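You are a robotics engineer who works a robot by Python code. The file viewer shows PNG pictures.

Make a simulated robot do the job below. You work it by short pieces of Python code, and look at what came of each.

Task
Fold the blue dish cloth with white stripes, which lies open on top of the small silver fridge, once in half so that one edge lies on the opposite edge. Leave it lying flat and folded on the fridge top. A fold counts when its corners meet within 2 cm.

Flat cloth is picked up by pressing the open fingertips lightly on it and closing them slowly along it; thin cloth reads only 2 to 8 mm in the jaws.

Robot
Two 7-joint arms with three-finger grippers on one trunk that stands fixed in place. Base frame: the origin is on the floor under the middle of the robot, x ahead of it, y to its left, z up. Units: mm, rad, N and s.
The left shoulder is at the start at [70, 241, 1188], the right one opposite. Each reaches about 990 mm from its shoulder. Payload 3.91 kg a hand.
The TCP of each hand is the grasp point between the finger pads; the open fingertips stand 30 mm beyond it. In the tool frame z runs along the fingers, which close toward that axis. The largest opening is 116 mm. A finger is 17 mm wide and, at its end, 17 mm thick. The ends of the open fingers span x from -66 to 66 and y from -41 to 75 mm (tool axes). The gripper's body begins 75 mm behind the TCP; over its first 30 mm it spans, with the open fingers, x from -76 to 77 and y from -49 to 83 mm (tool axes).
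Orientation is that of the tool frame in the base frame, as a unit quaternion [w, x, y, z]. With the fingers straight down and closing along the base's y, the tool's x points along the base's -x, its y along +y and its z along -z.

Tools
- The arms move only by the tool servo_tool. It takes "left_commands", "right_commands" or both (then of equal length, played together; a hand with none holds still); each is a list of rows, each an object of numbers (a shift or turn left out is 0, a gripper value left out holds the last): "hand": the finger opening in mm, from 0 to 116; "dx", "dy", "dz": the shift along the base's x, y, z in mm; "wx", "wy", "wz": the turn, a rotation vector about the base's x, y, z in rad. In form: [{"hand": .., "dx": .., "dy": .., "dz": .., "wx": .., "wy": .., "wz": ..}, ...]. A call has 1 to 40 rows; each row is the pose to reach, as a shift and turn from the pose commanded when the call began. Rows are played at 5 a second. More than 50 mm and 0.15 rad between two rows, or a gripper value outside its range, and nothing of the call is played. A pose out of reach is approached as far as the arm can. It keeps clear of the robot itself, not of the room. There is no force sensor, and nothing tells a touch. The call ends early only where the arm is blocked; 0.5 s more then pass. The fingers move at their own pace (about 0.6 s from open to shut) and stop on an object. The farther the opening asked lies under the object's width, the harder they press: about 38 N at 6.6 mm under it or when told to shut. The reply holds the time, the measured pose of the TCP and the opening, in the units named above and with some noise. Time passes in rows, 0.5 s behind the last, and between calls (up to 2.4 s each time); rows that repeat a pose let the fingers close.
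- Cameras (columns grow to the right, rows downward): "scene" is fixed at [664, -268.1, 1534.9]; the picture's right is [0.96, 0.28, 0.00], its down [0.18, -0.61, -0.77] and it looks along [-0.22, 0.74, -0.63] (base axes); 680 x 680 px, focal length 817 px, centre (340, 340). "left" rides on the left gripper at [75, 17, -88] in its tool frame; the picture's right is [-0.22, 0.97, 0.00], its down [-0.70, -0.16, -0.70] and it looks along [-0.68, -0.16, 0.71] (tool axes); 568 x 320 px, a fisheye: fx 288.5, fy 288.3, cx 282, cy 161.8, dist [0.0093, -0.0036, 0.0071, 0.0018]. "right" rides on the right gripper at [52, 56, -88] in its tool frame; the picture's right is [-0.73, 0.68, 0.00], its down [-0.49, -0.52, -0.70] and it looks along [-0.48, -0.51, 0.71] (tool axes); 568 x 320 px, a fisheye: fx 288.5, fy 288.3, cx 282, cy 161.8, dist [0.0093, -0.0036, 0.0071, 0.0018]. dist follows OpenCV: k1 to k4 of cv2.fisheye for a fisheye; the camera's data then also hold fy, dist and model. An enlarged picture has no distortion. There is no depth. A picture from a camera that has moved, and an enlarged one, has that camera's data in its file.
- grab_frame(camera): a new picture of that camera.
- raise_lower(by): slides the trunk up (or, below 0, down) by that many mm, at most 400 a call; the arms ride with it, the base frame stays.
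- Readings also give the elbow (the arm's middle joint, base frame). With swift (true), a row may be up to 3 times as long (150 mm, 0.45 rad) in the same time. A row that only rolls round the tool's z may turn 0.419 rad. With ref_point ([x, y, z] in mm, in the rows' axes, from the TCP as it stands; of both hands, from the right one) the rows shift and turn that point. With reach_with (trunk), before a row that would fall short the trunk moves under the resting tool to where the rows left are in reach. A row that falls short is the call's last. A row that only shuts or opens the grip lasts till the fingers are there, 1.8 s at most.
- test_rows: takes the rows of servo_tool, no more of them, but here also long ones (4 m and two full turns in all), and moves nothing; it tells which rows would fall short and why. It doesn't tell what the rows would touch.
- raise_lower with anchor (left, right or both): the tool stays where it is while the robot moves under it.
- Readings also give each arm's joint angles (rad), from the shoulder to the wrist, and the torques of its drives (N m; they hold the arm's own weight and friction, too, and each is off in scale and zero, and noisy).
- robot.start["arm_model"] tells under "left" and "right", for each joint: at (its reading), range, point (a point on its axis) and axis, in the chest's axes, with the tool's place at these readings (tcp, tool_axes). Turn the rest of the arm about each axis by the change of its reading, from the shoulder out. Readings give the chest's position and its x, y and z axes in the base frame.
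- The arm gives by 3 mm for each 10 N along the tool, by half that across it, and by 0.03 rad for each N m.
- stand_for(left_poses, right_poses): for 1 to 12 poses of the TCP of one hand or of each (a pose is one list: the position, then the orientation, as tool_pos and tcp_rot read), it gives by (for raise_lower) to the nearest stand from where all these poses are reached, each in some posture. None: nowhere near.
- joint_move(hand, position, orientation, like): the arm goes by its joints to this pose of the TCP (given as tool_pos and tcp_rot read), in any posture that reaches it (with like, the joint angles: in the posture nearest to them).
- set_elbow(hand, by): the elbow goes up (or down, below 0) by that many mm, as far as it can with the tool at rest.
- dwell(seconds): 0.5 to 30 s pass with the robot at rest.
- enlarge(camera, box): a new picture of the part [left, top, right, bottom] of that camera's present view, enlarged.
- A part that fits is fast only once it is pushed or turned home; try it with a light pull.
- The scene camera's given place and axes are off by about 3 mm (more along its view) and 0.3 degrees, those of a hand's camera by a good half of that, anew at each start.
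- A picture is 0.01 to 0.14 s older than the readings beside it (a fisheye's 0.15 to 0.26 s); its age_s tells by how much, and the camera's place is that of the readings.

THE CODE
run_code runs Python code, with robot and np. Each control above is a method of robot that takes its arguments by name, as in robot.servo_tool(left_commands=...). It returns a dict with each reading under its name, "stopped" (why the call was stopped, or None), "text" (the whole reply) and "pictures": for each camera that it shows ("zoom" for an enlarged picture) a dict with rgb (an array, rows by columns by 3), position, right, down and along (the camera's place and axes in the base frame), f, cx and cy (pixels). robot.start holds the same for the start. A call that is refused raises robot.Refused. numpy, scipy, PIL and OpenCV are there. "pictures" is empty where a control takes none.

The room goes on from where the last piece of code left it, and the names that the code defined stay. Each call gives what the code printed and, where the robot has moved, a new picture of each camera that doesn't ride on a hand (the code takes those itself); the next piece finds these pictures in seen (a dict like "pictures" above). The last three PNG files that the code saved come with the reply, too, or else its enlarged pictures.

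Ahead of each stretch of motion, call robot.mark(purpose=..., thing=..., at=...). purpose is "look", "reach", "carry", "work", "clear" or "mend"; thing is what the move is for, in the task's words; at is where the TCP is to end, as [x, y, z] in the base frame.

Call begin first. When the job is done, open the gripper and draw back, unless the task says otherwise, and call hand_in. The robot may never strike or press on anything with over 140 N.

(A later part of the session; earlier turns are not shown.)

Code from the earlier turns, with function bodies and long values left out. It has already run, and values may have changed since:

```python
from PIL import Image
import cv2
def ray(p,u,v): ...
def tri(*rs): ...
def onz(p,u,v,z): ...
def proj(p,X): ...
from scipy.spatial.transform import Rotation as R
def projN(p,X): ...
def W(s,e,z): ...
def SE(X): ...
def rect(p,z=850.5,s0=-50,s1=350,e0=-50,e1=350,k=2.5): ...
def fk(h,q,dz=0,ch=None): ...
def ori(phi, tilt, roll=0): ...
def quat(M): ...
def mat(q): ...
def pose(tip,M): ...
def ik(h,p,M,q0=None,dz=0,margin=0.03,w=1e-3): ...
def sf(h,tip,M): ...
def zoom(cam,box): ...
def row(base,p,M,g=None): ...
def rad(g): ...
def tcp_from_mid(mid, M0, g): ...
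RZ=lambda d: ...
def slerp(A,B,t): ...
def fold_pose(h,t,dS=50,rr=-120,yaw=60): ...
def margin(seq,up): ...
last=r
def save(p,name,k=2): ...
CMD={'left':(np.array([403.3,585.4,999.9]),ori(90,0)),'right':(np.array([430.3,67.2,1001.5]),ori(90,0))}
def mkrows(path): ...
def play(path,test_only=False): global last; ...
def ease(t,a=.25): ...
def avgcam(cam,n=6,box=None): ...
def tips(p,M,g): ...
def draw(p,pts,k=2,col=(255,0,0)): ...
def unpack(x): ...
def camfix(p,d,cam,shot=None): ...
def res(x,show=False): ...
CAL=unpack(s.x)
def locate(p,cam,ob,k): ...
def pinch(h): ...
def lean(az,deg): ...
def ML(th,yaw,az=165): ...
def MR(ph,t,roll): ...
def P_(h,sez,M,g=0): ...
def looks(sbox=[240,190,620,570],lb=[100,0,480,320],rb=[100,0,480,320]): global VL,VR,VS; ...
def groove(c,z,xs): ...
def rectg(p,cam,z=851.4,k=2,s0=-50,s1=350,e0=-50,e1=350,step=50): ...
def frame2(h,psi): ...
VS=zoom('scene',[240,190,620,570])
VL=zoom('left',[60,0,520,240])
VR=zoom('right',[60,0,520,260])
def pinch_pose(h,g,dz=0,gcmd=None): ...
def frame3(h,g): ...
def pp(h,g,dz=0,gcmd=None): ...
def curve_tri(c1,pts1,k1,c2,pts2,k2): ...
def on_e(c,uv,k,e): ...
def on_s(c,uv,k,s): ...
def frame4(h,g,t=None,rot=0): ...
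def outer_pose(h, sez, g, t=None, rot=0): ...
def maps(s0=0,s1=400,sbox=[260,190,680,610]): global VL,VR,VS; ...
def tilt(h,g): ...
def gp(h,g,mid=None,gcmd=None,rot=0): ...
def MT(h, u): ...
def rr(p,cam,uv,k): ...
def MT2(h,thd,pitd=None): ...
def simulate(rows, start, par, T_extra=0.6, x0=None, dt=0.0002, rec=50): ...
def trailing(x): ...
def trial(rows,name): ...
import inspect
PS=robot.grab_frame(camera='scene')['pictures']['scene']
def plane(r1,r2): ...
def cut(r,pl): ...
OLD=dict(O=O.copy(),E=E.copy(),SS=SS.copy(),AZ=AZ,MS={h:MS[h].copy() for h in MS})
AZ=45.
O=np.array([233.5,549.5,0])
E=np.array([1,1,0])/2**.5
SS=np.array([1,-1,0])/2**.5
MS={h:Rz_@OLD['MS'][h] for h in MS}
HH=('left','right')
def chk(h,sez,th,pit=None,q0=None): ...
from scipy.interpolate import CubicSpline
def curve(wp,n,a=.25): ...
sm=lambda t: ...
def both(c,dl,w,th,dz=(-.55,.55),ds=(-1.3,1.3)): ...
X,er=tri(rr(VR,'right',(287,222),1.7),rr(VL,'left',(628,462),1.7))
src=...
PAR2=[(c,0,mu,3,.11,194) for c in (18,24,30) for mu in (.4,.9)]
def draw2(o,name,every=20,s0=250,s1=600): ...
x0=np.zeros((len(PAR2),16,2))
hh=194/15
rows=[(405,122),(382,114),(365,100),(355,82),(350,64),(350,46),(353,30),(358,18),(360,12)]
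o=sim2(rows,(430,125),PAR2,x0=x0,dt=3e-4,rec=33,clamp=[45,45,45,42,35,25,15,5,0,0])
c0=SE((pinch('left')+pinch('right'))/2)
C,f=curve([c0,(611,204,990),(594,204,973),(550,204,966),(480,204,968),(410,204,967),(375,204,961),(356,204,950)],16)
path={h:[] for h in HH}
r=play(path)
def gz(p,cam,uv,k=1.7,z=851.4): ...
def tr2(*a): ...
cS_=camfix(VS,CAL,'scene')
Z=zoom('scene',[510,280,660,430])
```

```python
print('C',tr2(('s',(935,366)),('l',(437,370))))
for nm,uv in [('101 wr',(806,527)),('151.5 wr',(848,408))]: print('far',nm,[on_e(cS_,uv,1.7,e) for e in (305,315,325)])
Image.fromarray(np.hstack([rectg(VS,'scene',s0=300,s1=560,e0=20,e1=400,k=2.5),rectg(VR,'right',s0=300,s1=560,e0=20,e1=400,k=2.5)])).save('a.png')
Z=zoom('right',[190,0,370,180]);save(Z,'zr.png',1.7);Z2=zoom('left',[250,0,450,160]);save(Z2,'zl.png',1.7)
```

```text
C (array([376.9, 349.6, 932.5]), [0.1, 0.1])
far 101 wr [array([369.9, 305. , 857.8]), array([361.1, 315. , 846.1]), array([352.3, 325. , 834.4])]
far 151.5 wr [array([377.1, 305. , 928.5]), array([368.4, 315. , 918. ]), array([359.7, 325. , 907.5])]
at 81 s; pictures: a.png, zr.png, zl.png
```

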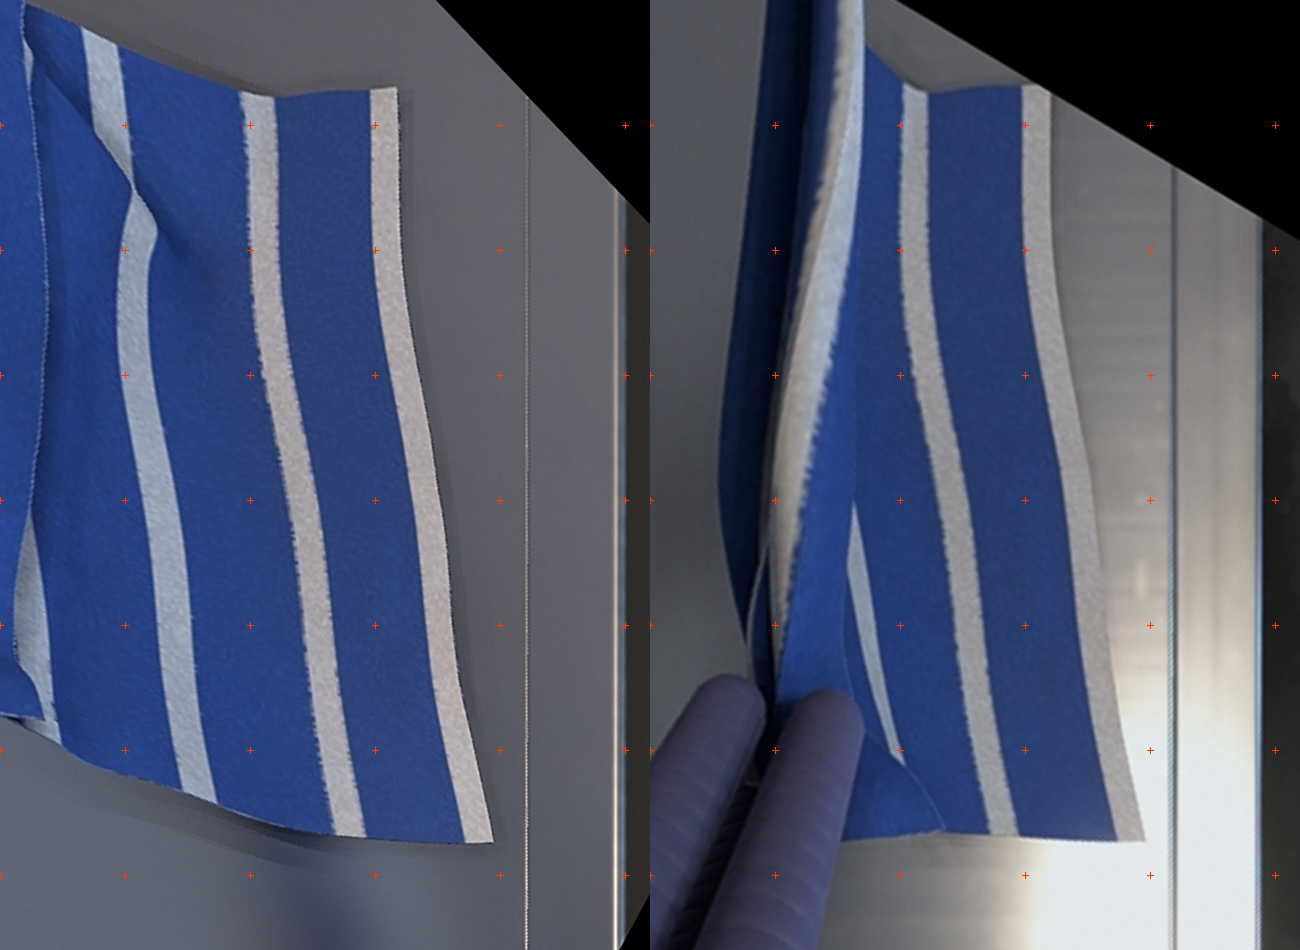

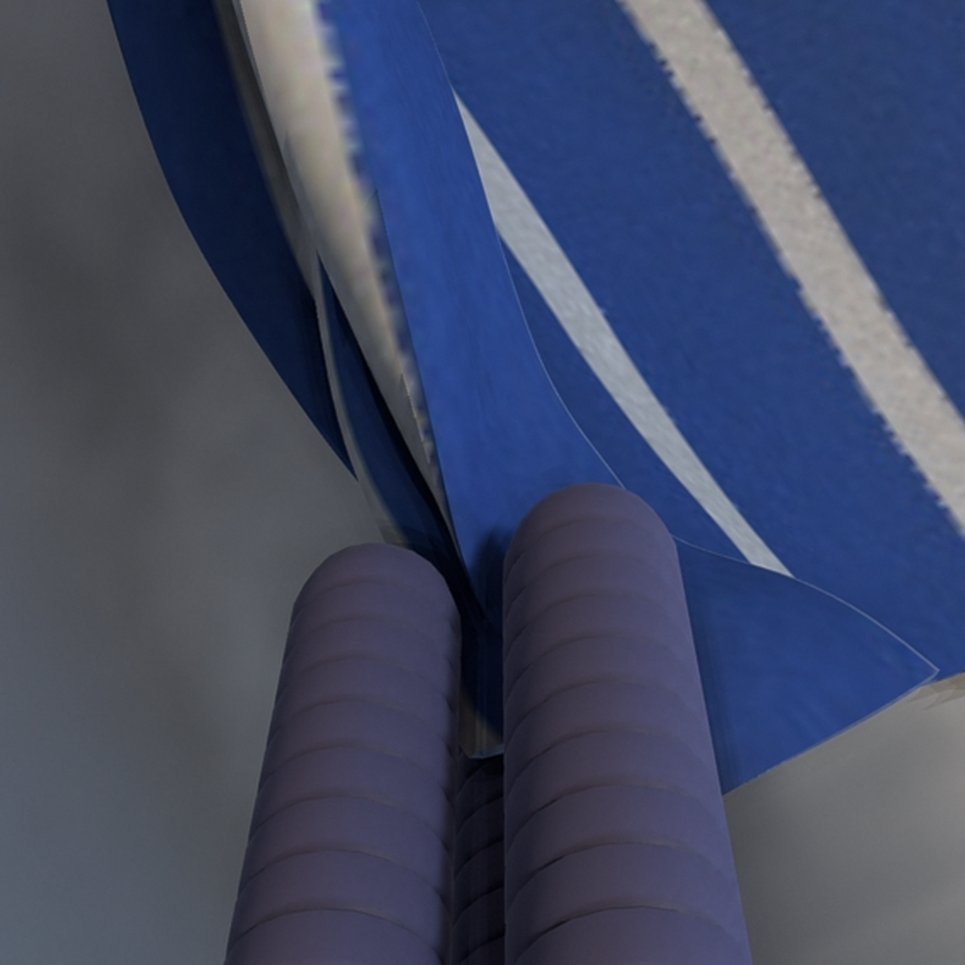

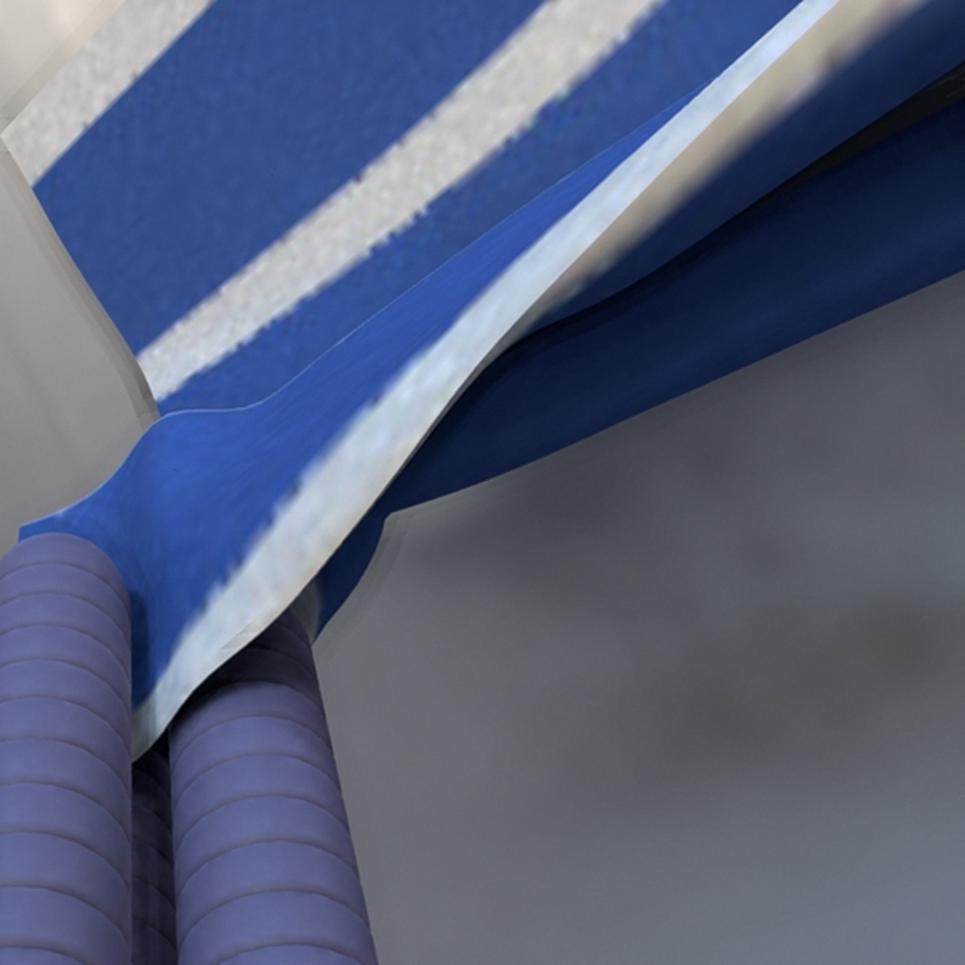

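```python
def poly(pts,n=400):
    pts=np.array(pts,float);d=np.r_[0,np.cumsum(np.linalg.norm(np.diff(pts,axis=0),axis=1))];u=np.linspace(0,d[-1],n)
    return np.c_[np.interp(u,d,pts[:,0]),np.interp(u,d,pts[:,1])]
def ctri(p1,c1,pts,p2,c2,line,k1=1.7,k2=1.7):
    R2=[rr(p2,c2,uv,k2) for uv in poly(line)];out=[]
    for uv in pts:
        r1=rr(p1,c1,uv,k1);b=min((tri(r1,r2) for r2 in R2),key=lambda x:x[1][0]);print(uv,SE(b[0]).round(1),b[1][0])
fe=[(383,580),(440,558),(500,543),(560,526),(620,505),(680,484),(740,458),(800,428),(850,403),(890,388),(915,370),(935,366)]
print('flap edge R');ctri(Z,'right',[(675,540),(620,482),(550,385),(505,260),(455,90),(420,0)],VS,'scene',fe)
print('flap edge L');ctri(Z2,'left',[(130,455),(165,413),(245,407),(400,297),(600,158),(690,95)],VS,'scene',fe)
rg=[(440,465),(480,452),(560,443),(620,430),(680,408),(740,375),(800,333),(857,290)]
print('263 R');ctri(Z,'right',[(410,340),(375,200),(350,80),(335,20)],VS,'scene',rg)
print('263 L');ctri(Z2,'left',[(200,620),(300,485),(500,270),(700,92),(805,0)],VS,'scene',rg)
```

```text
flap edge R
(675, 540) [374.7  87.4 932.7] 0.1
(620, 482) [371.9  97.2 929.4] 0.1
(550, 385) [369.2 112.6 926. ] 0.1
(505, 260) [370.3 129.9 924.8] 0.1
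(455, 90) [373.  152.9 924.1] 0.0
(420, 0) [373.6 166.4 922.8] 0.0
flap edge L
(130, 455) [377.  330.1 931.6] 0.0
(165, 413) [378.3 323.1 931.9] 0.1
(245, 407) [374.4 315.7 927.5] 0.1
(400, 297) [374.4 294.6 926. ] 0.1
(600, 158) [374.5 272.6 923.6] 0.0
(690, 95) [374.6 264.  922.8] 0.0
263 R
(410, 340) [356.5 115.8 958.8] 5.7
(375, 200) [357.5 122.9 960.7] 0.0
(350, 80) [359.7 133.5 962.5] 0.1
(335, 20) [360.6 139.8 962.2] 0.1
263 L
(200, 620) [352.9 315.7 962.2] 0.1
(300, 485) [358.4 300.1 964.1] 0.0
(500, 270) [363.9 278.8 963.6] 0.0
(700, 92) [366.4 263.2 961.5] 0.1
(805, 0) [367.5 256.3 960.7] 0.0
at 81 s; pictures: none, as the robot has not moved
```

```python
PAR2=[(c,0,mu,3,.11,188) for c in (18,24,30) for mu in (.45,.9)]
# start: dragged state, hanging point = slot at height 100
x0=np.zeros((len(PAR2),16,2));hh=188/15
for i in range(16): x0[:,i]=(430+i*hh*np.sqrt(1-(100/188)**2),100*(1-i/15))
o=sim2([(410,100),(390,100),(370,100),(355,100)],(430,100),PAR2,x0=x0,dt=3e-4,rec=33,clamp=[45]*5);xs=o[-1];print('tips',xs[:,-1,0].round())
def test(rel,cl,name,j):
    ed=xs[j,-1,0];rows=[(ed-a,b) for a,b in rel]
    o=sim2(rows,(355,100),PAR2,x0=xs,dt=3e-4,rec=33,clamp=cl);draw2(o,name,every=15,s0=280,s1=530)
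    print(name,'tip moved',(o[-1,:,-1,0]-xs[:,-1,0]).round(),'fold behind',(rows[-1][0]-o[-1,:,:,0].min(1)).round(),'edge-hand',(o[-1,:,-1,0]-rows[-1][0]).round())
test([(126,90),(126,76),(122,62),(116,50),(112,40),(112,31),(115,23),(118,17),(119,15)],[45]*10,'a.png',2)
test([(126,90),(126,76),(122,62),(116,50),(112,40),(112,31),(115,23),(118,17),(119,15)],[70]*10,'b.png',2)
```

```text
tips [482. 490. 486. 492. 488. 494.]
a.png tip moved [-0. -1. -0. -1.  1. -0.] fold behind [34. 28. 31. 26. 29. 25.] edge-hand [115. 122. 119. 124. 122. 126.]
b.png tip moved [-0. -1. -0. -0.  1. -0.] fold behind [33. 28. 31. 26. 29. 24.] edge-hand [115. 122. 119. 124. 122. 126.]
at 81 s; pictures: a.png, b.png
```

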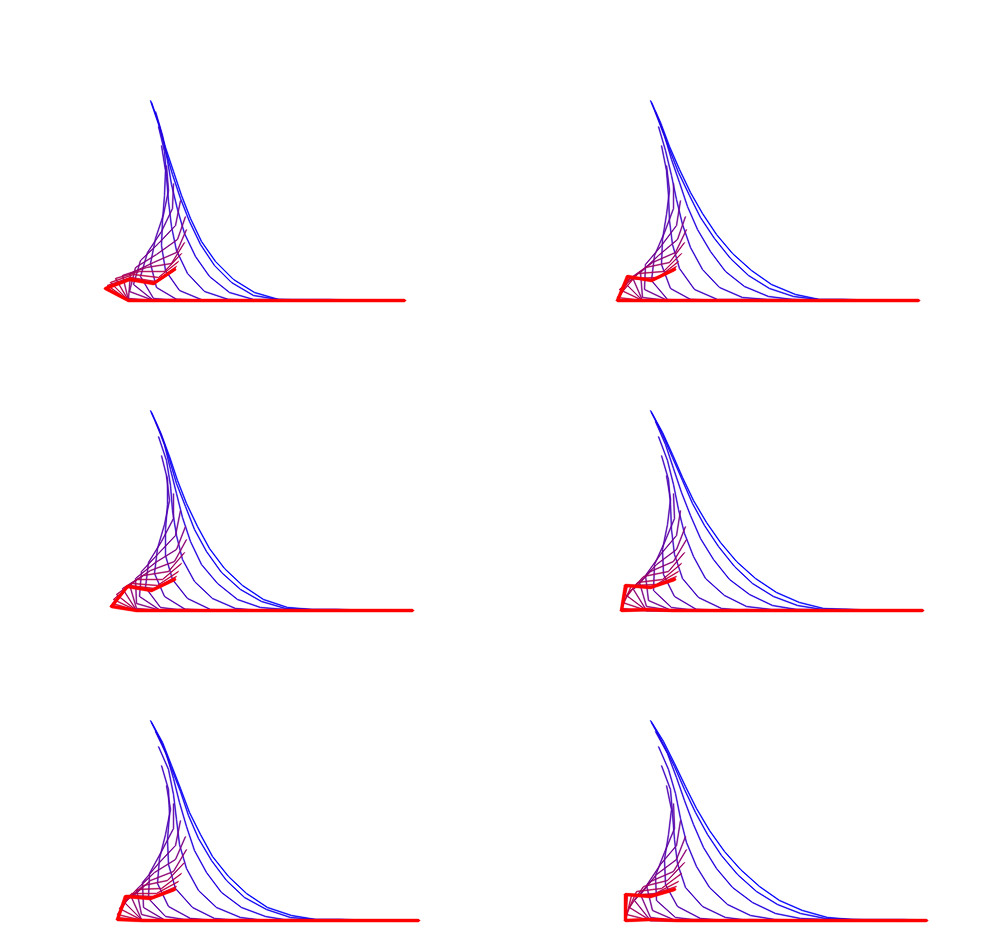

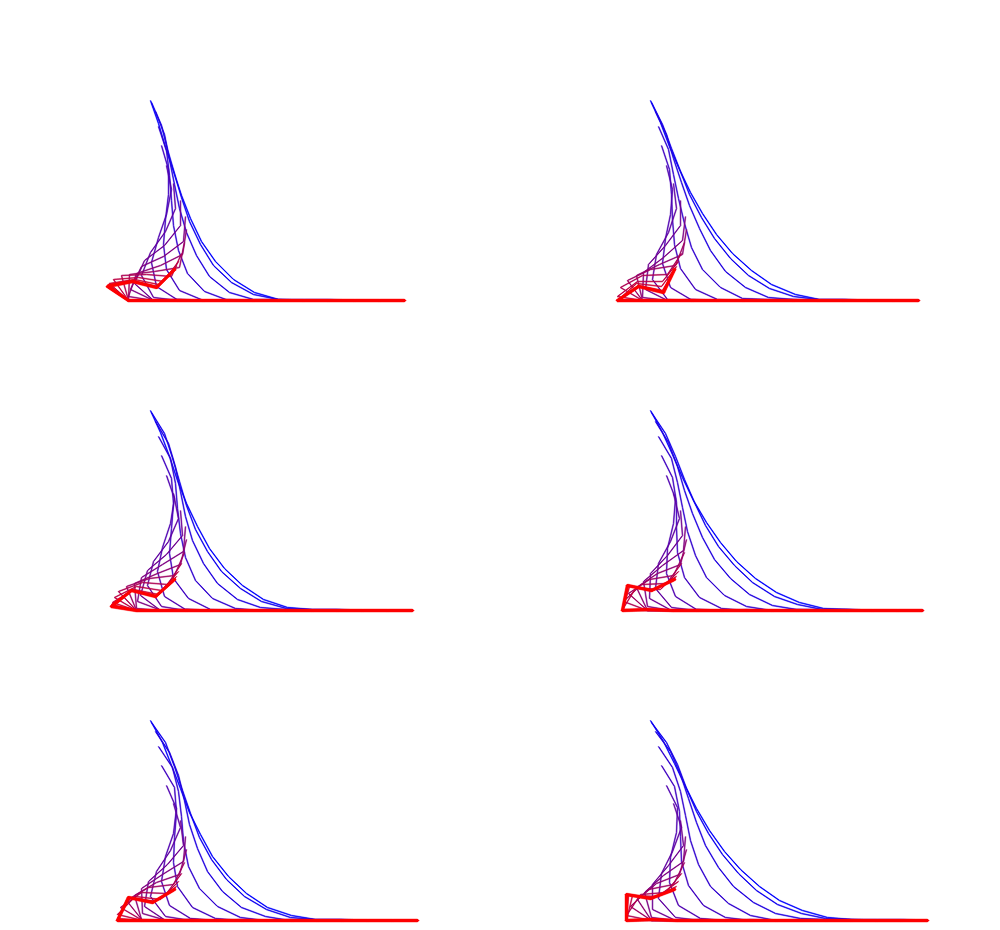

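```python
obs_=[((310.6,298.8),[490.9,419.6,1003.2],[0.023,0.693,0.595,0.406]),((467,512),[705.0,168.1,1026.4],[0.136,0.728,0.532,0.411]),((307,372),[524.3,349.7,967.0],[0.038,0.766,0.506,0.393])]
rs=[]
for uv,p_,q_ in obs_:
    o,d=rr(PS,'scene',uv,1);M=mat(q_);rs.append((M.T@(o-p_),M.T@d))
print(tri(*rs))
Z=zoom('scene',[450,130,630,310]);
im=cv2.resize(Z['rgb'],None,fx=1.6,fy=1.6,interpolation=cv2.INTER_CUBIC);cz=camfix(Z,CAL,'scene')
p_=np.array(last['left_tool_pos']);M=mat(last['left_tcp_rot'])
for a,r_,z_,nm in [(12.8,77,-88,'cam'),(132.8,85,-95,'133'),(252.8,85,-95,'253'),(90,83,-90,'in'),(210,83,-90,'3rd'),(330,83,-90,'out')]:
    uv=proj(cz,p_+M@np.array([r_*np.cos(np.radians(a)),r_*np.sin(np.radians(a)),z_]))*1.6
    cv2.circle(im,tuple(int(x) for x in uv),5,(255,0,0),-1);cv2.putText(im,nm,tuple(int(x)+6 for x in uv),0,.7,(255,255,0),2)
Image.fromarray(im).save('a.png')
```

```text
(array([ -39.40962539,   33.22026145, -106.70043616]), [0.9, 0.5, 1.0])
at 81 s; pictures: a.png
```

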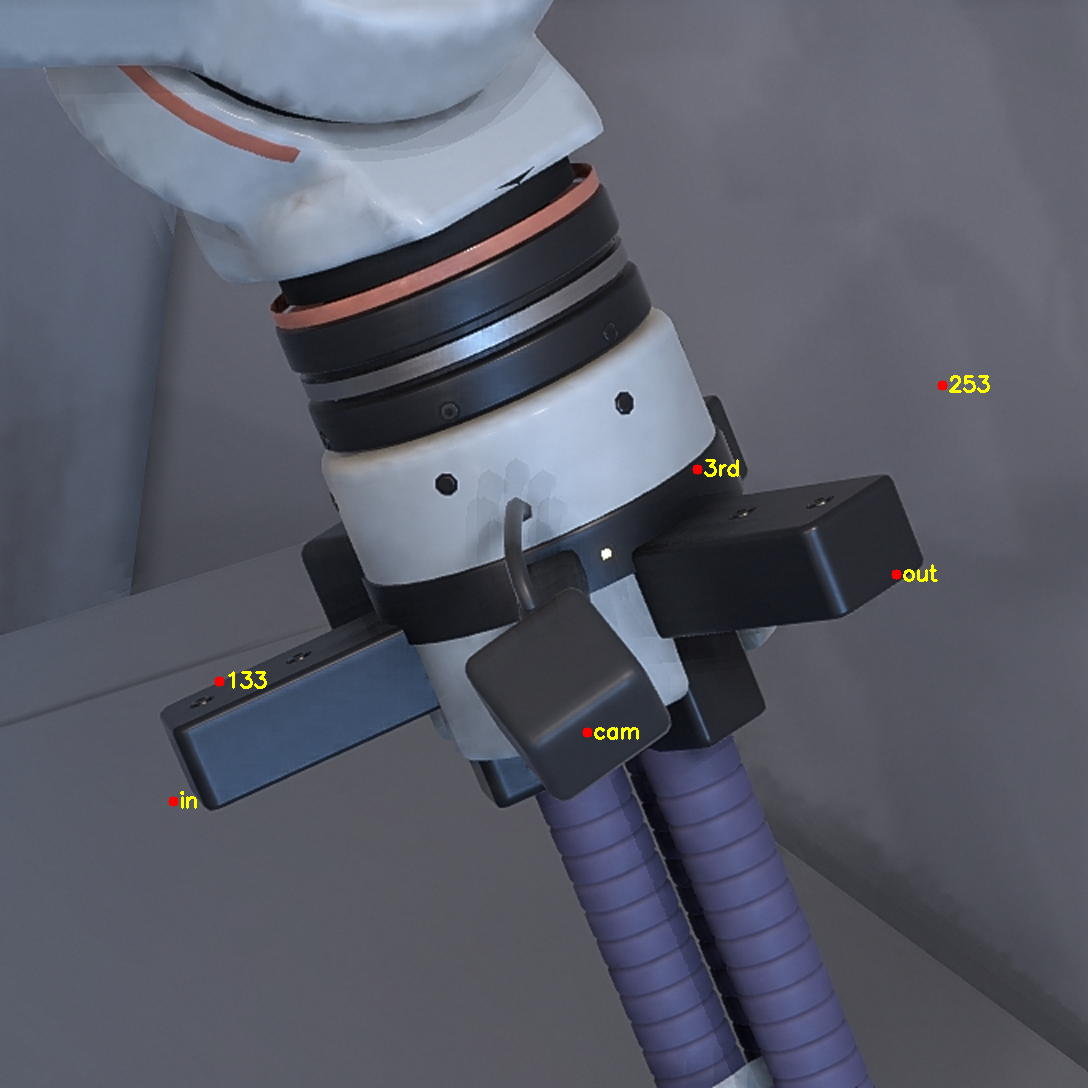

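```python
FR=dict(O=O.copy(),E=E.copy(),SS=SS.copy(),AZ=AZ,MS={h:MS[h].copy() for h in MS})
A_=W(497.7,63.6,0);B_=W(458.9,364.7,0)
E=(B_-A_)/np.linalg.norm(B_-A_);SS=np.array([E[1],-E[0],0]);AZ=np.degrees(np.arctan2(E[1],E[0]));O=A_-303*SS
MS={h:R.from_rotvec([0,0,np.radians(AZ-45)]).as_matrix()@FR['MS'][h] for h in MS}
IN={'left':0,'right':1};OU={'left':2,'right':0}
def ball(h,i,g=9.5,pose=None):
    p,M=CMD[h] if pose is None else pose[:2];return SE(tips(p,M,g)[i])
def byball(h,i,sez,M,g=9.5,gc=0): return (W(*sez)-tips(np.zeros(3),M,g)[i],M,gc)
def lowest(p,M):
    pts=[]
    for a in (90,210,330):
        u=np.array([np.cos(np.radians(a)),np.sin(np.radians(a)),0]);v=np.array([-u[1],u[0],0])
        pts+=[83*u+k*11*v+[0,0,-75] for k in(-1,1)]
    pts+=[np.array([75*np.cos(a),75*np.sin(a),-88]) for a in np.linspace(0,6.28,24)]
    return min((p+M@q)[2] for q in pts)
print(AZ,O,[ball(h,IN[h]).round(1) for h in HH])
WP={'left':[ball('left',0),(184,277,922),(181,276.5,902),(180.5,276,886),(178,276,874),(174.5,276,865)],
    'right':[ball('right',1),(166,23,922),(178,20,902),(185,18,886),(183.5,17.5,874),(180,17.5,865)]}
n=11;f=ease(np.arange(1,n+1)/n,.3);path={}
for h in HH:
    w=np.array(WP[h],float);zz=w[0,2]+(w[-1,2]-w[0,2])*f;cs=CubicSpline(-w[:,2],w[:,:2],bc_type='natural')
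    M1=MT2(h,45)
    path[h]=[byball(h,IN[h],(*cs(-z),z),slerp(CMD[h][1],M1,sm(t/.8))) for z,t in zip(zz,f)]
    print(h,[ball(h,i,pose=path[h][-1]).round(1) for i in range(3)],'lowest',round(lowest(*path[h][-1][:2])))
print([round(np.linalg.norm(ball('left',0,pose=a)-ball('right',1,pose=b)),1) for a,b in zip(path['left'],path['right'])],np.linalg.norm(ball('left',0)-ball('right',1)))
print([round(np.linalg.norm(ball('left',2,pose=a)-ball('right',0,pose=b)),1) for a,b in zip(path['left'],path['right'])],np.linalg.norm(ball('left',2)-ball('right',0)))
play(path,True)
```

```text
52.34271866349199 [390.52022167 427.65884177   0.        ] [array([186.9, 277.7, 943.1]), array([158.7,  27.3, 942.8])]
left [array([174.5, 276. , 865. ]), array([171.1, 298.4, 868.4]), array([188.4, 287.7, 878.9])] lowest 904
right [array([190.3,  29.1, 881.9]), array([180. ,  17.5, 865. ]), array([168.3,  33.4, 876.7])] lowest 876
[np.float64(252.2), np.float64(252.9), np.float64(253.9), np.float64(254.9), np.float64(255.8), np.float64(256.8), np.float64(257.8), np.float64(258.4), np.float64(258.6), np.float64(258.6), np.float64(258.6)] 252.02892539674798
[np.float64(252.3), np.float64(252.9), np.float64(253.9), np.float64(255.0), np.float64(255.9), np.float64(256.9), np.float64(257.9), np.float64(258.5), np.float64(258.6), np.float64(258.6), np.float64(258.6)] 252.0999444464058
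left 11 rows, max step [10.61   0.037]
right 11 rows, max step [11.892  0.042]
every row is in reach
at 81 s; pictures: scene
```

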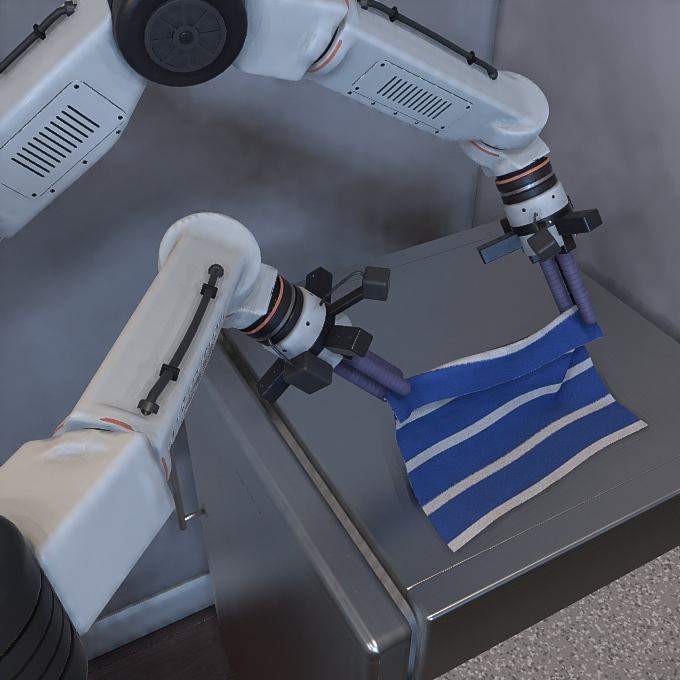

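```python
WP={'left':[ball('left',0),(184,277,922),(181,276.5,902),(180.5,276,886),(178,275.5,874),(174.5,275.5,865)],
    'right':[ball('right',1),(166,24,922),(178,21.5,902),(185,20,886),(183.5,19.5,874),(180,19.5,865)]}
path={}
for h in HH:
    w=np.array(WP[h],float);zz=w[0,2]+(w[-1,2]-w[0,2])*f;cs=CubicSpline(-w[:,2],w[:,:2],bc_type='natural')
    M1=MT2(h,45)
    path[h]=[byball(h,IN[h],(*cs(-z),z),slerp(CMD[h][1],M1,sm(t/.8))) for z,t in zip(zz,f)]
robot.mark(purpose='work',thing='blue dish cloth: turn it over at the middle and set the held half on the lower half',at=[float(x) for x in path['right'][-1][0]])
r=play(path)
if r: looks(sbox=[320,270,680,630],lb=[40,0,528,320],rb=[40,0,528,320])
```

```text
left 11 rows, max step [10.611  0.037]
right 11 rows, max step [11.858  0.042]
every row is in reach
time_s: 83.6
left_tool_pos: [693.9, 549.6, 889.1]
left_tcp_rot: [-0.072, 0.807, -0.485, 0.328]
left_finger_gap: 8.3
left_joint angles: [2.346, 0.323, -0.572, 1.508, 1.492, -0.89, 0.764]
left_joint torques: [21.98, -10.4, -1.44, -9.44, 0.57, -0.04, 0.03]
left_elbow: [336.6, 376.8, 1309.3]
right_tool_pos: [534.1, 331.0, 888.3]
right_tcp_rot: [0.066, 0.712, 0.568, 0.408]
right_finger_gap: 8.3
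right_joint angles: [1.7, -0.209, 1.361, 1.585, 0.412, 1.393, 0.318]
right_joint torques: [20.72, 1.33, 13.8, -2.56, -0.83, -0.51, 0.17]
right_elbow: [422.7, -135.4, 1127.0]
left joints allow a turn about the tool's z of: [3.84, -2.094]
right joints allow a turn about the tool's z of: [3.316, -1.745]
trunk travel left (down, up): [-625.0, 215.0]
chest position: [5.1, 2.7, 1086.7]
chest axes: [[1.0, 0.0, -0.0041], [0.0, 1.0, -0.0025], [0.0041, 0.0025, 1.0]]
left pos err [ 0.1 -0.8  1.7] rot err [-0.001  0.002 -0.   ]
right pos err [-2.  -1.7 -0.3] rot err [-0.003  0.001 -0.   ]
at 84 s; pictures: scene, s.png, zl.png, zr.png
```

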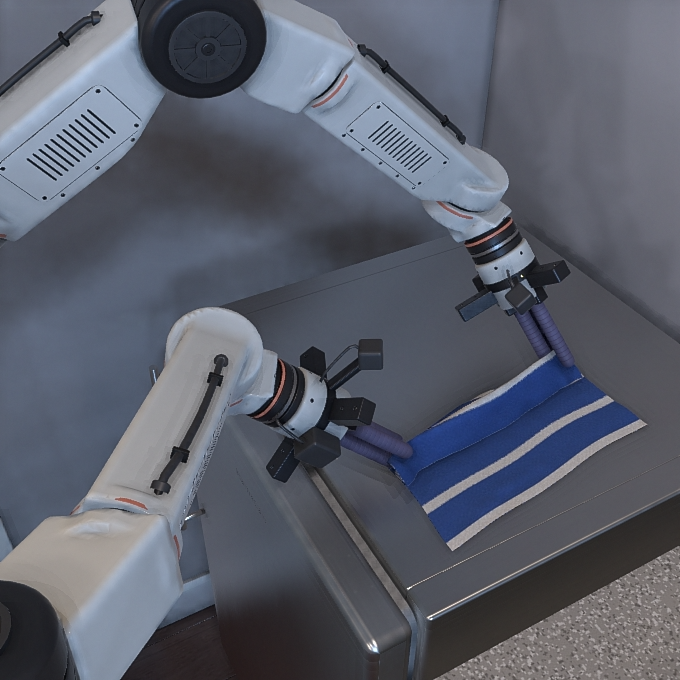

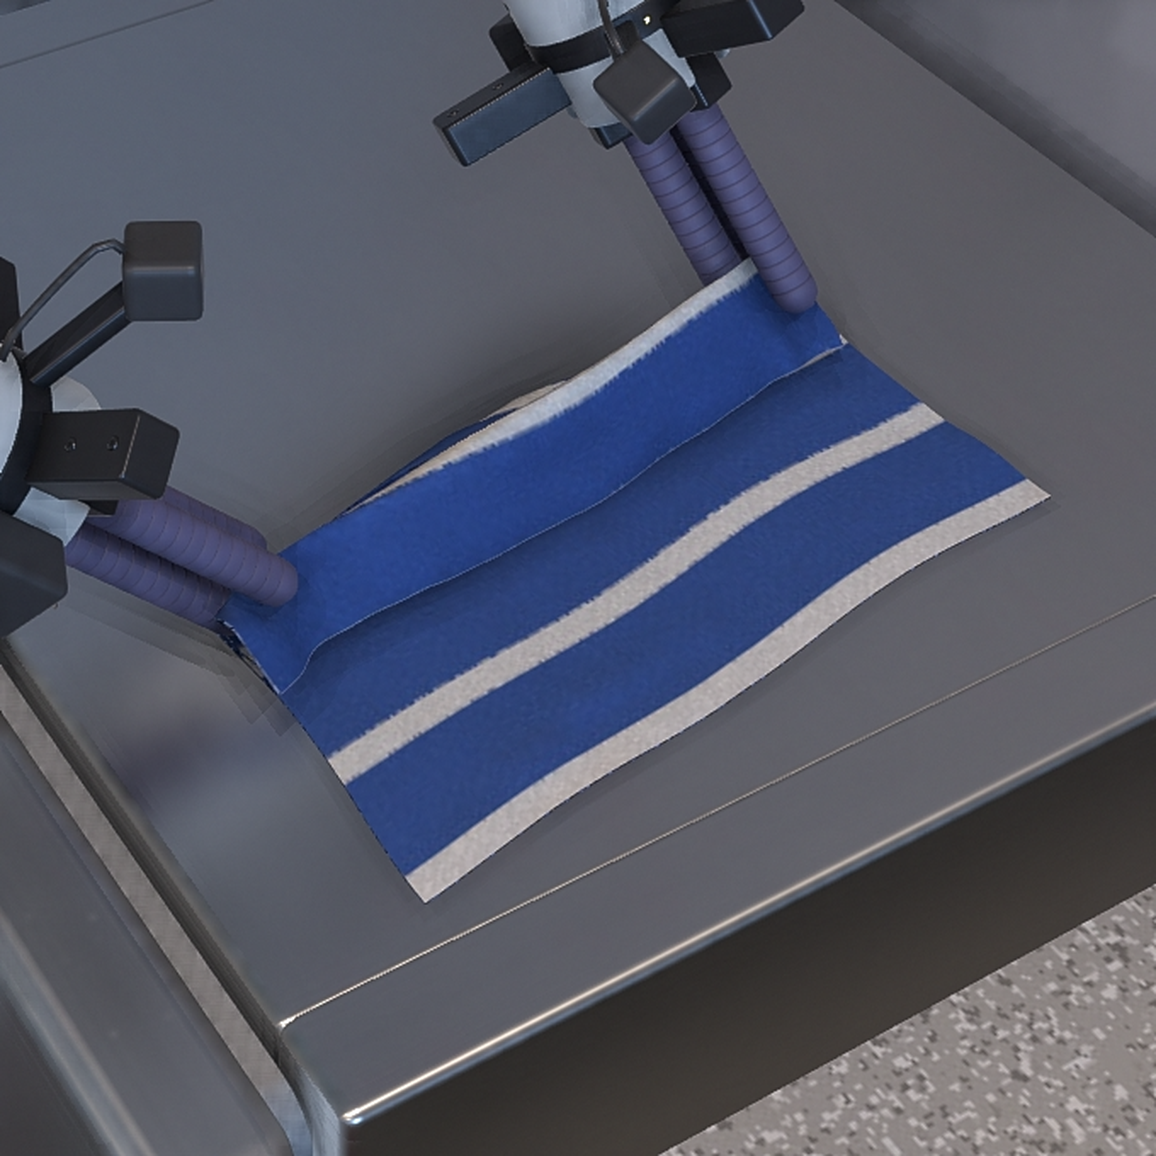

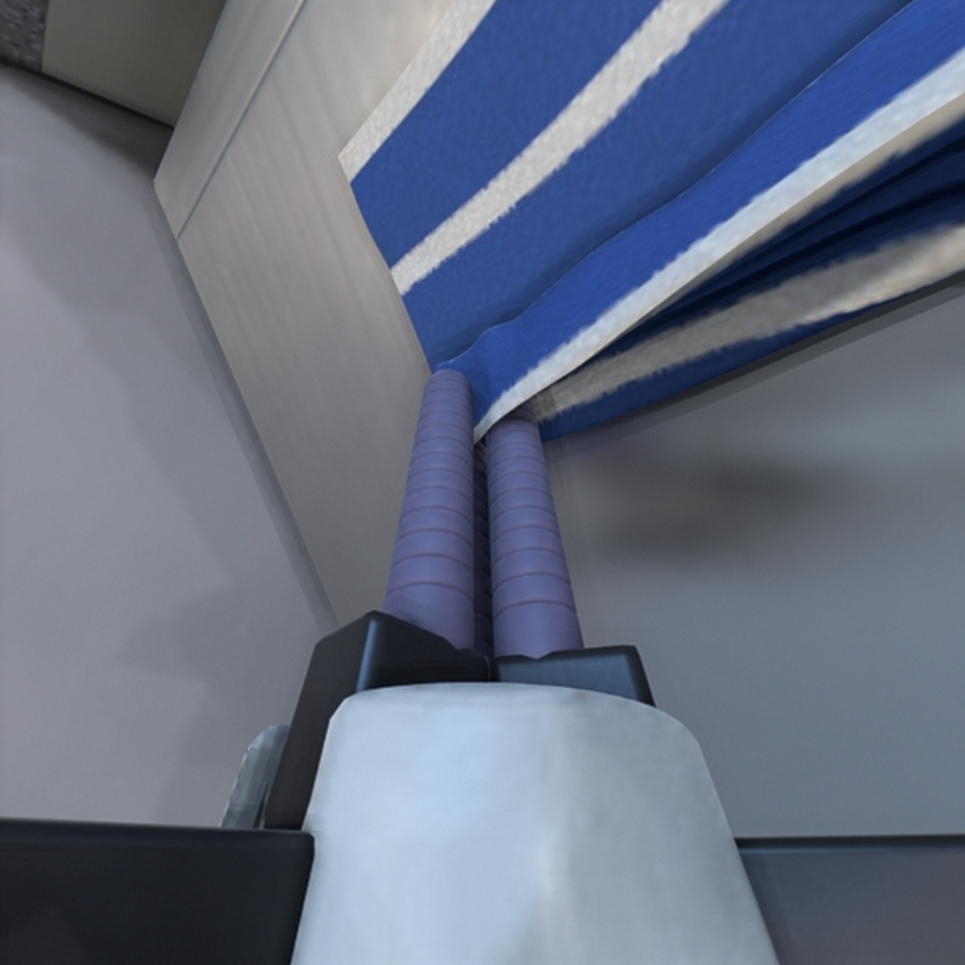

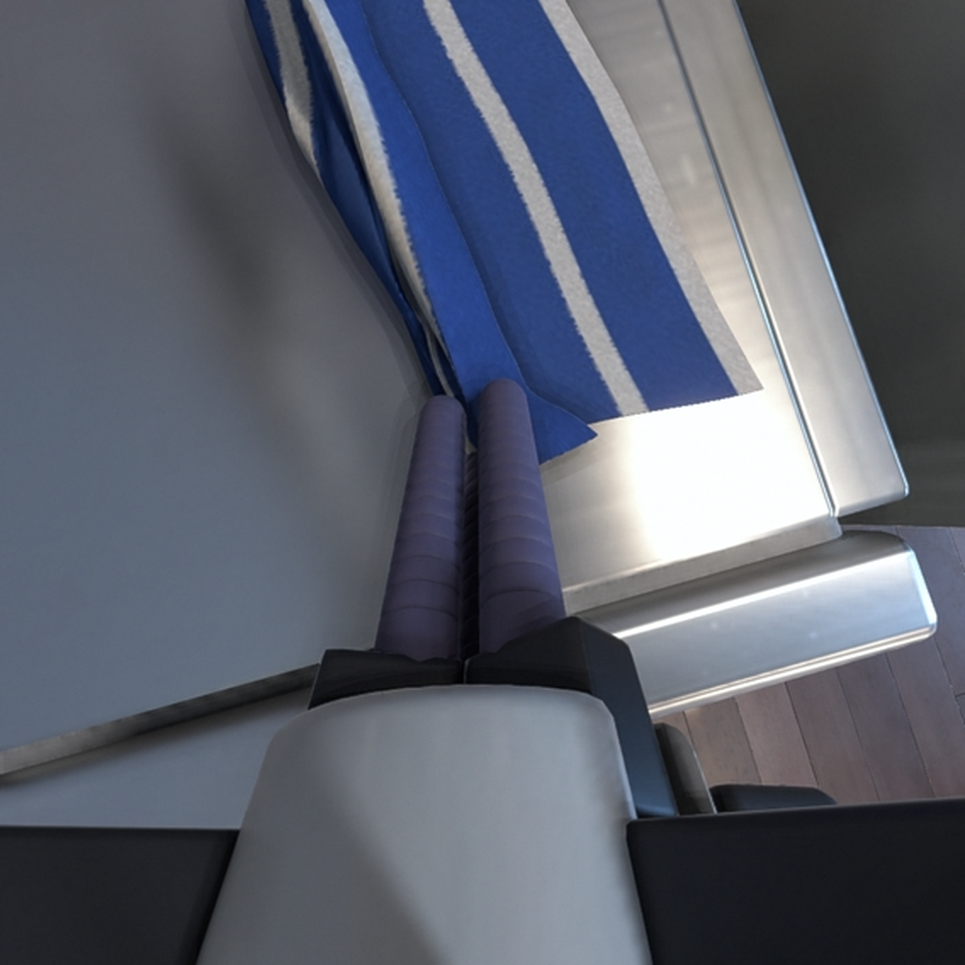

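```python
print('A',gz(VS,'scene',(425,902)),gz(VR,'right',(763,389)));print('B',gz(VS,'scene',(1050,496)),gz(VL,'left',(337,156)))
print('D',tr2(('s',(281,695)),('r',(597,435))),'C',tr2(('s',(843,345)),('l',(437,369))))
print('near50',gz(VS,'scene',(344,785)),'far50',gz(VS,'scene',(944,420)),'far101',gz(VS,'scene',(848,343)))
for h in HH: print(h,[SE(t).round(1) for t in tips(np.array(last[h+'_tool_pos']),mat(last[h+'_tcp_rot']),9.5)])
Z=zoom('scene',[360,430,450,520]);save(Z,'a.png',1.4)
Image.fromarray(np.hstack([rectg(VL,'left',s0=90,s1=340,e0=-30,e1=340,k=2.6),rectg(VR,'right',s0=90,s1=340,e0=-30,e1=340,k=2.6)])).save('b.png')
Z2=zoom('left',[250,20,450,180]);Z3=zoom('right',[170,0,370,200])
Image.fromarray(np.hstack([Z2['rgb'],Z3['rgb']])).resize((1704,852),Image.LANCZOS).save('c.png')
```

```text
A [ 3.005e+02 -1.000e-01  8.514e+02] [2.998e+02 2.000e-01 8.514e+02]
B [301.4 303.9 851.4] [304.5 303.5 851.4]
D (array([219.1,   7.9, 866.7]), [0.1, 0.1]) C (array([206.5, 298.7, 859. ]), [0.1, 0.1])
near50 [250.8   9.2 851.4] far50 [252.4 304.4 851.4] far101 [202.  308.6 851.4]
left [array([175. , 274.9, 866.7]), array([171.6, 297.4, 870.1]), array([189. , 286.7, 880.6])]
right [array([189.8,  28.6, 881.5]), array([179.5,  16.9, 864.6]), array([167.8,  32.8, 876.3])]
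at 84 s; pictures: a.png, b.png, c.png
```

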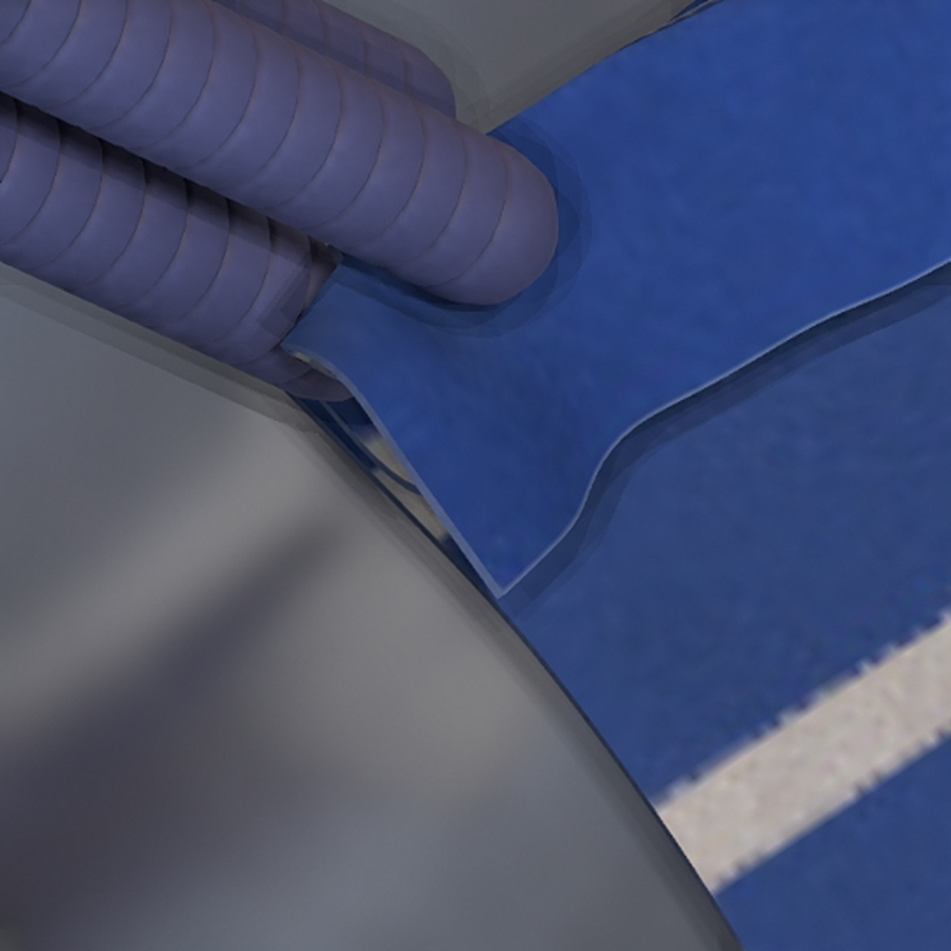

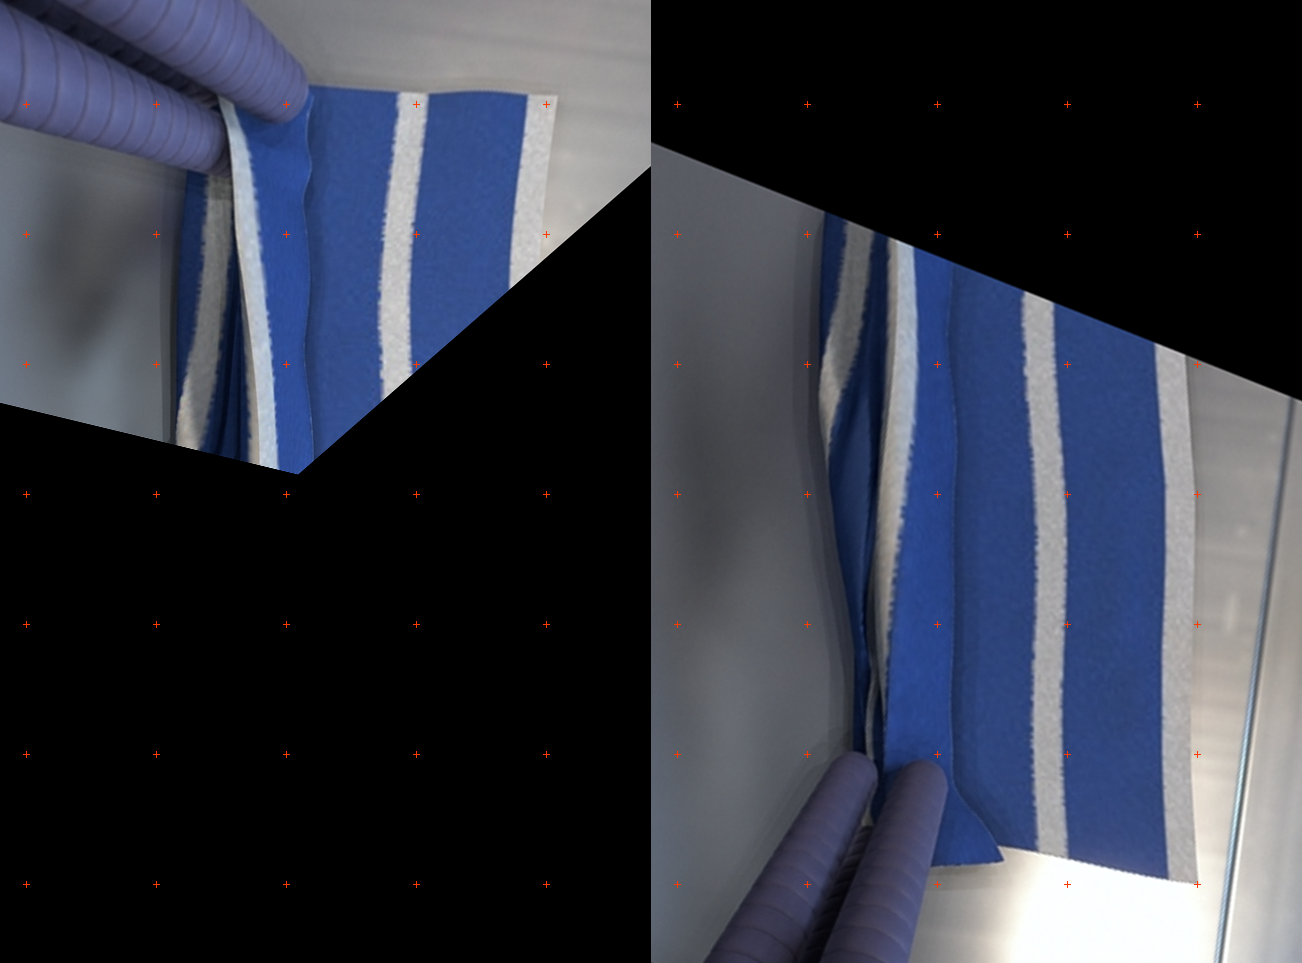

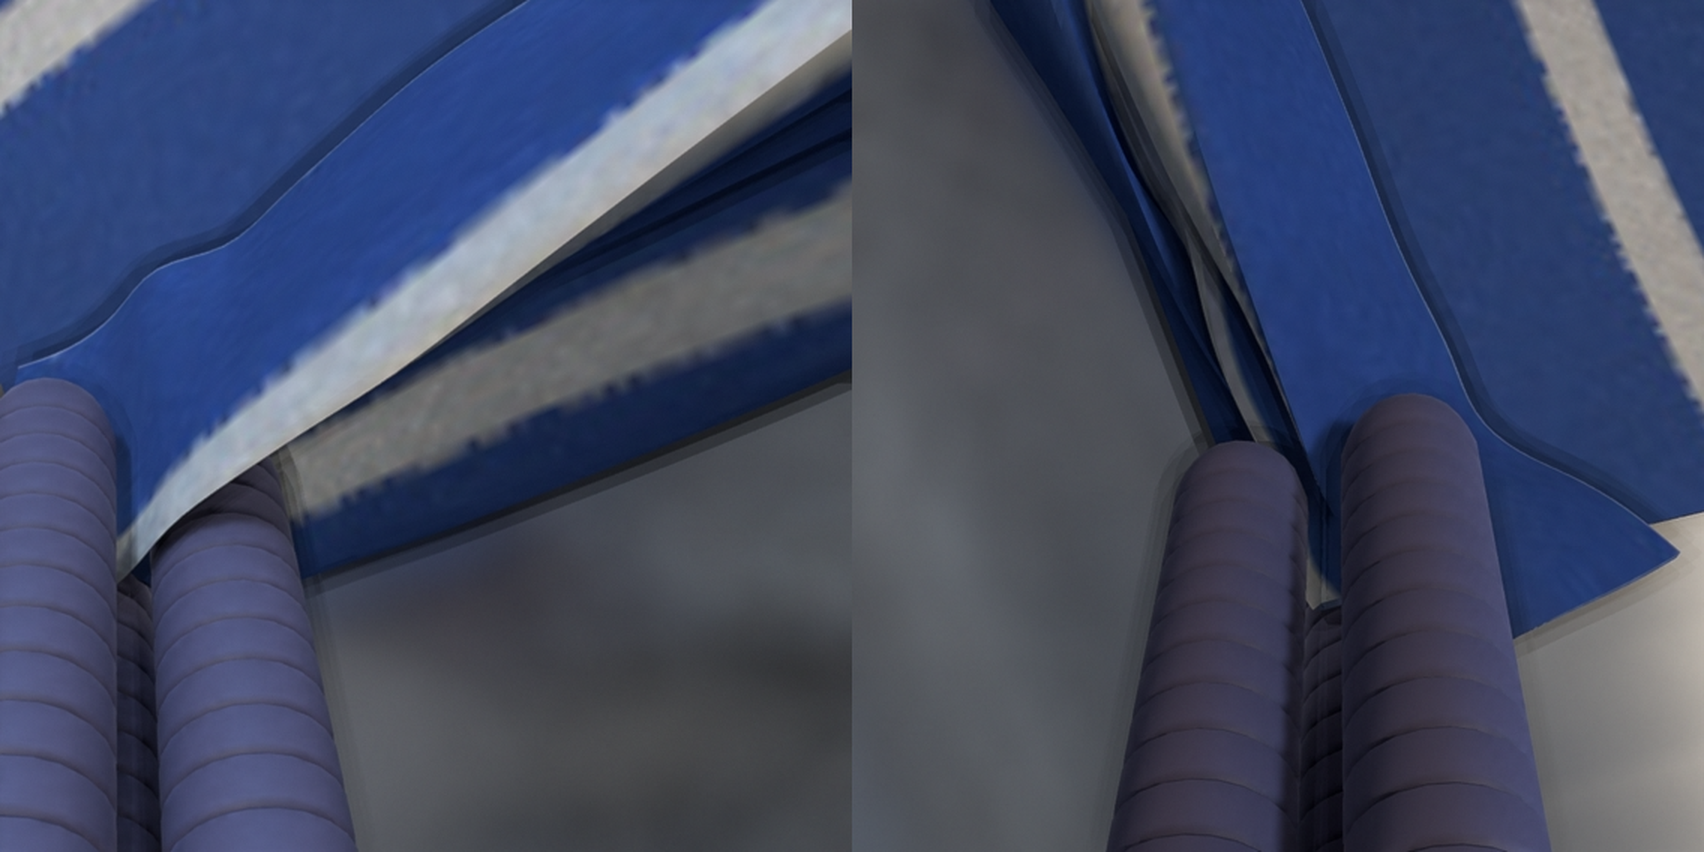

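```python
Z=zoom('scene',[378,452,422,496]);save(Z,'a.png',1.4)
cz=camfix(Z,CAL,'scene')
im=cv2.resize(Z['rgb'],None,fx=1.4,fy=1.4,interpolation=cv2.INTER_CUBIC)
im=np.clip((im/255.)**.7*255*1.15,0,255).astype(np.uint8)
for s in range(150,230,10):
    for e in (0,10,20):
        uv=proj(cz,W(s,e,851.4))*1.4;cv2.circle(im,tuple(int(x) for x in uv),2,(255,0,0),-1)
        if e==0:cv2.putText(im,str(s),(int(uv[0])-45,int(uv[1])+5),0,.5,(255,255,0),1)
Image.fromarray(im).save('a.png')
cur_=(O,E,SS);O,E,SS=OLD['O'],OLD['E'],OLD['SS']
Image.fromarray(rectg(robot.start['pictures']['scene'],'scene',s0=-50,s1=350,e0=-50,e1=350,k=2.2)).save('b.png')
O,E,SS=cur_
Z2=zoom('scene',[380,330,660,560]);Image.fromarray(rectg(Z2,'scene',s0=120,s1=340,e0=-30,e1=340,k=2.6)).save('c.png')
```

```text
at 84 s; pictures: a.png, b.png, c.png
```

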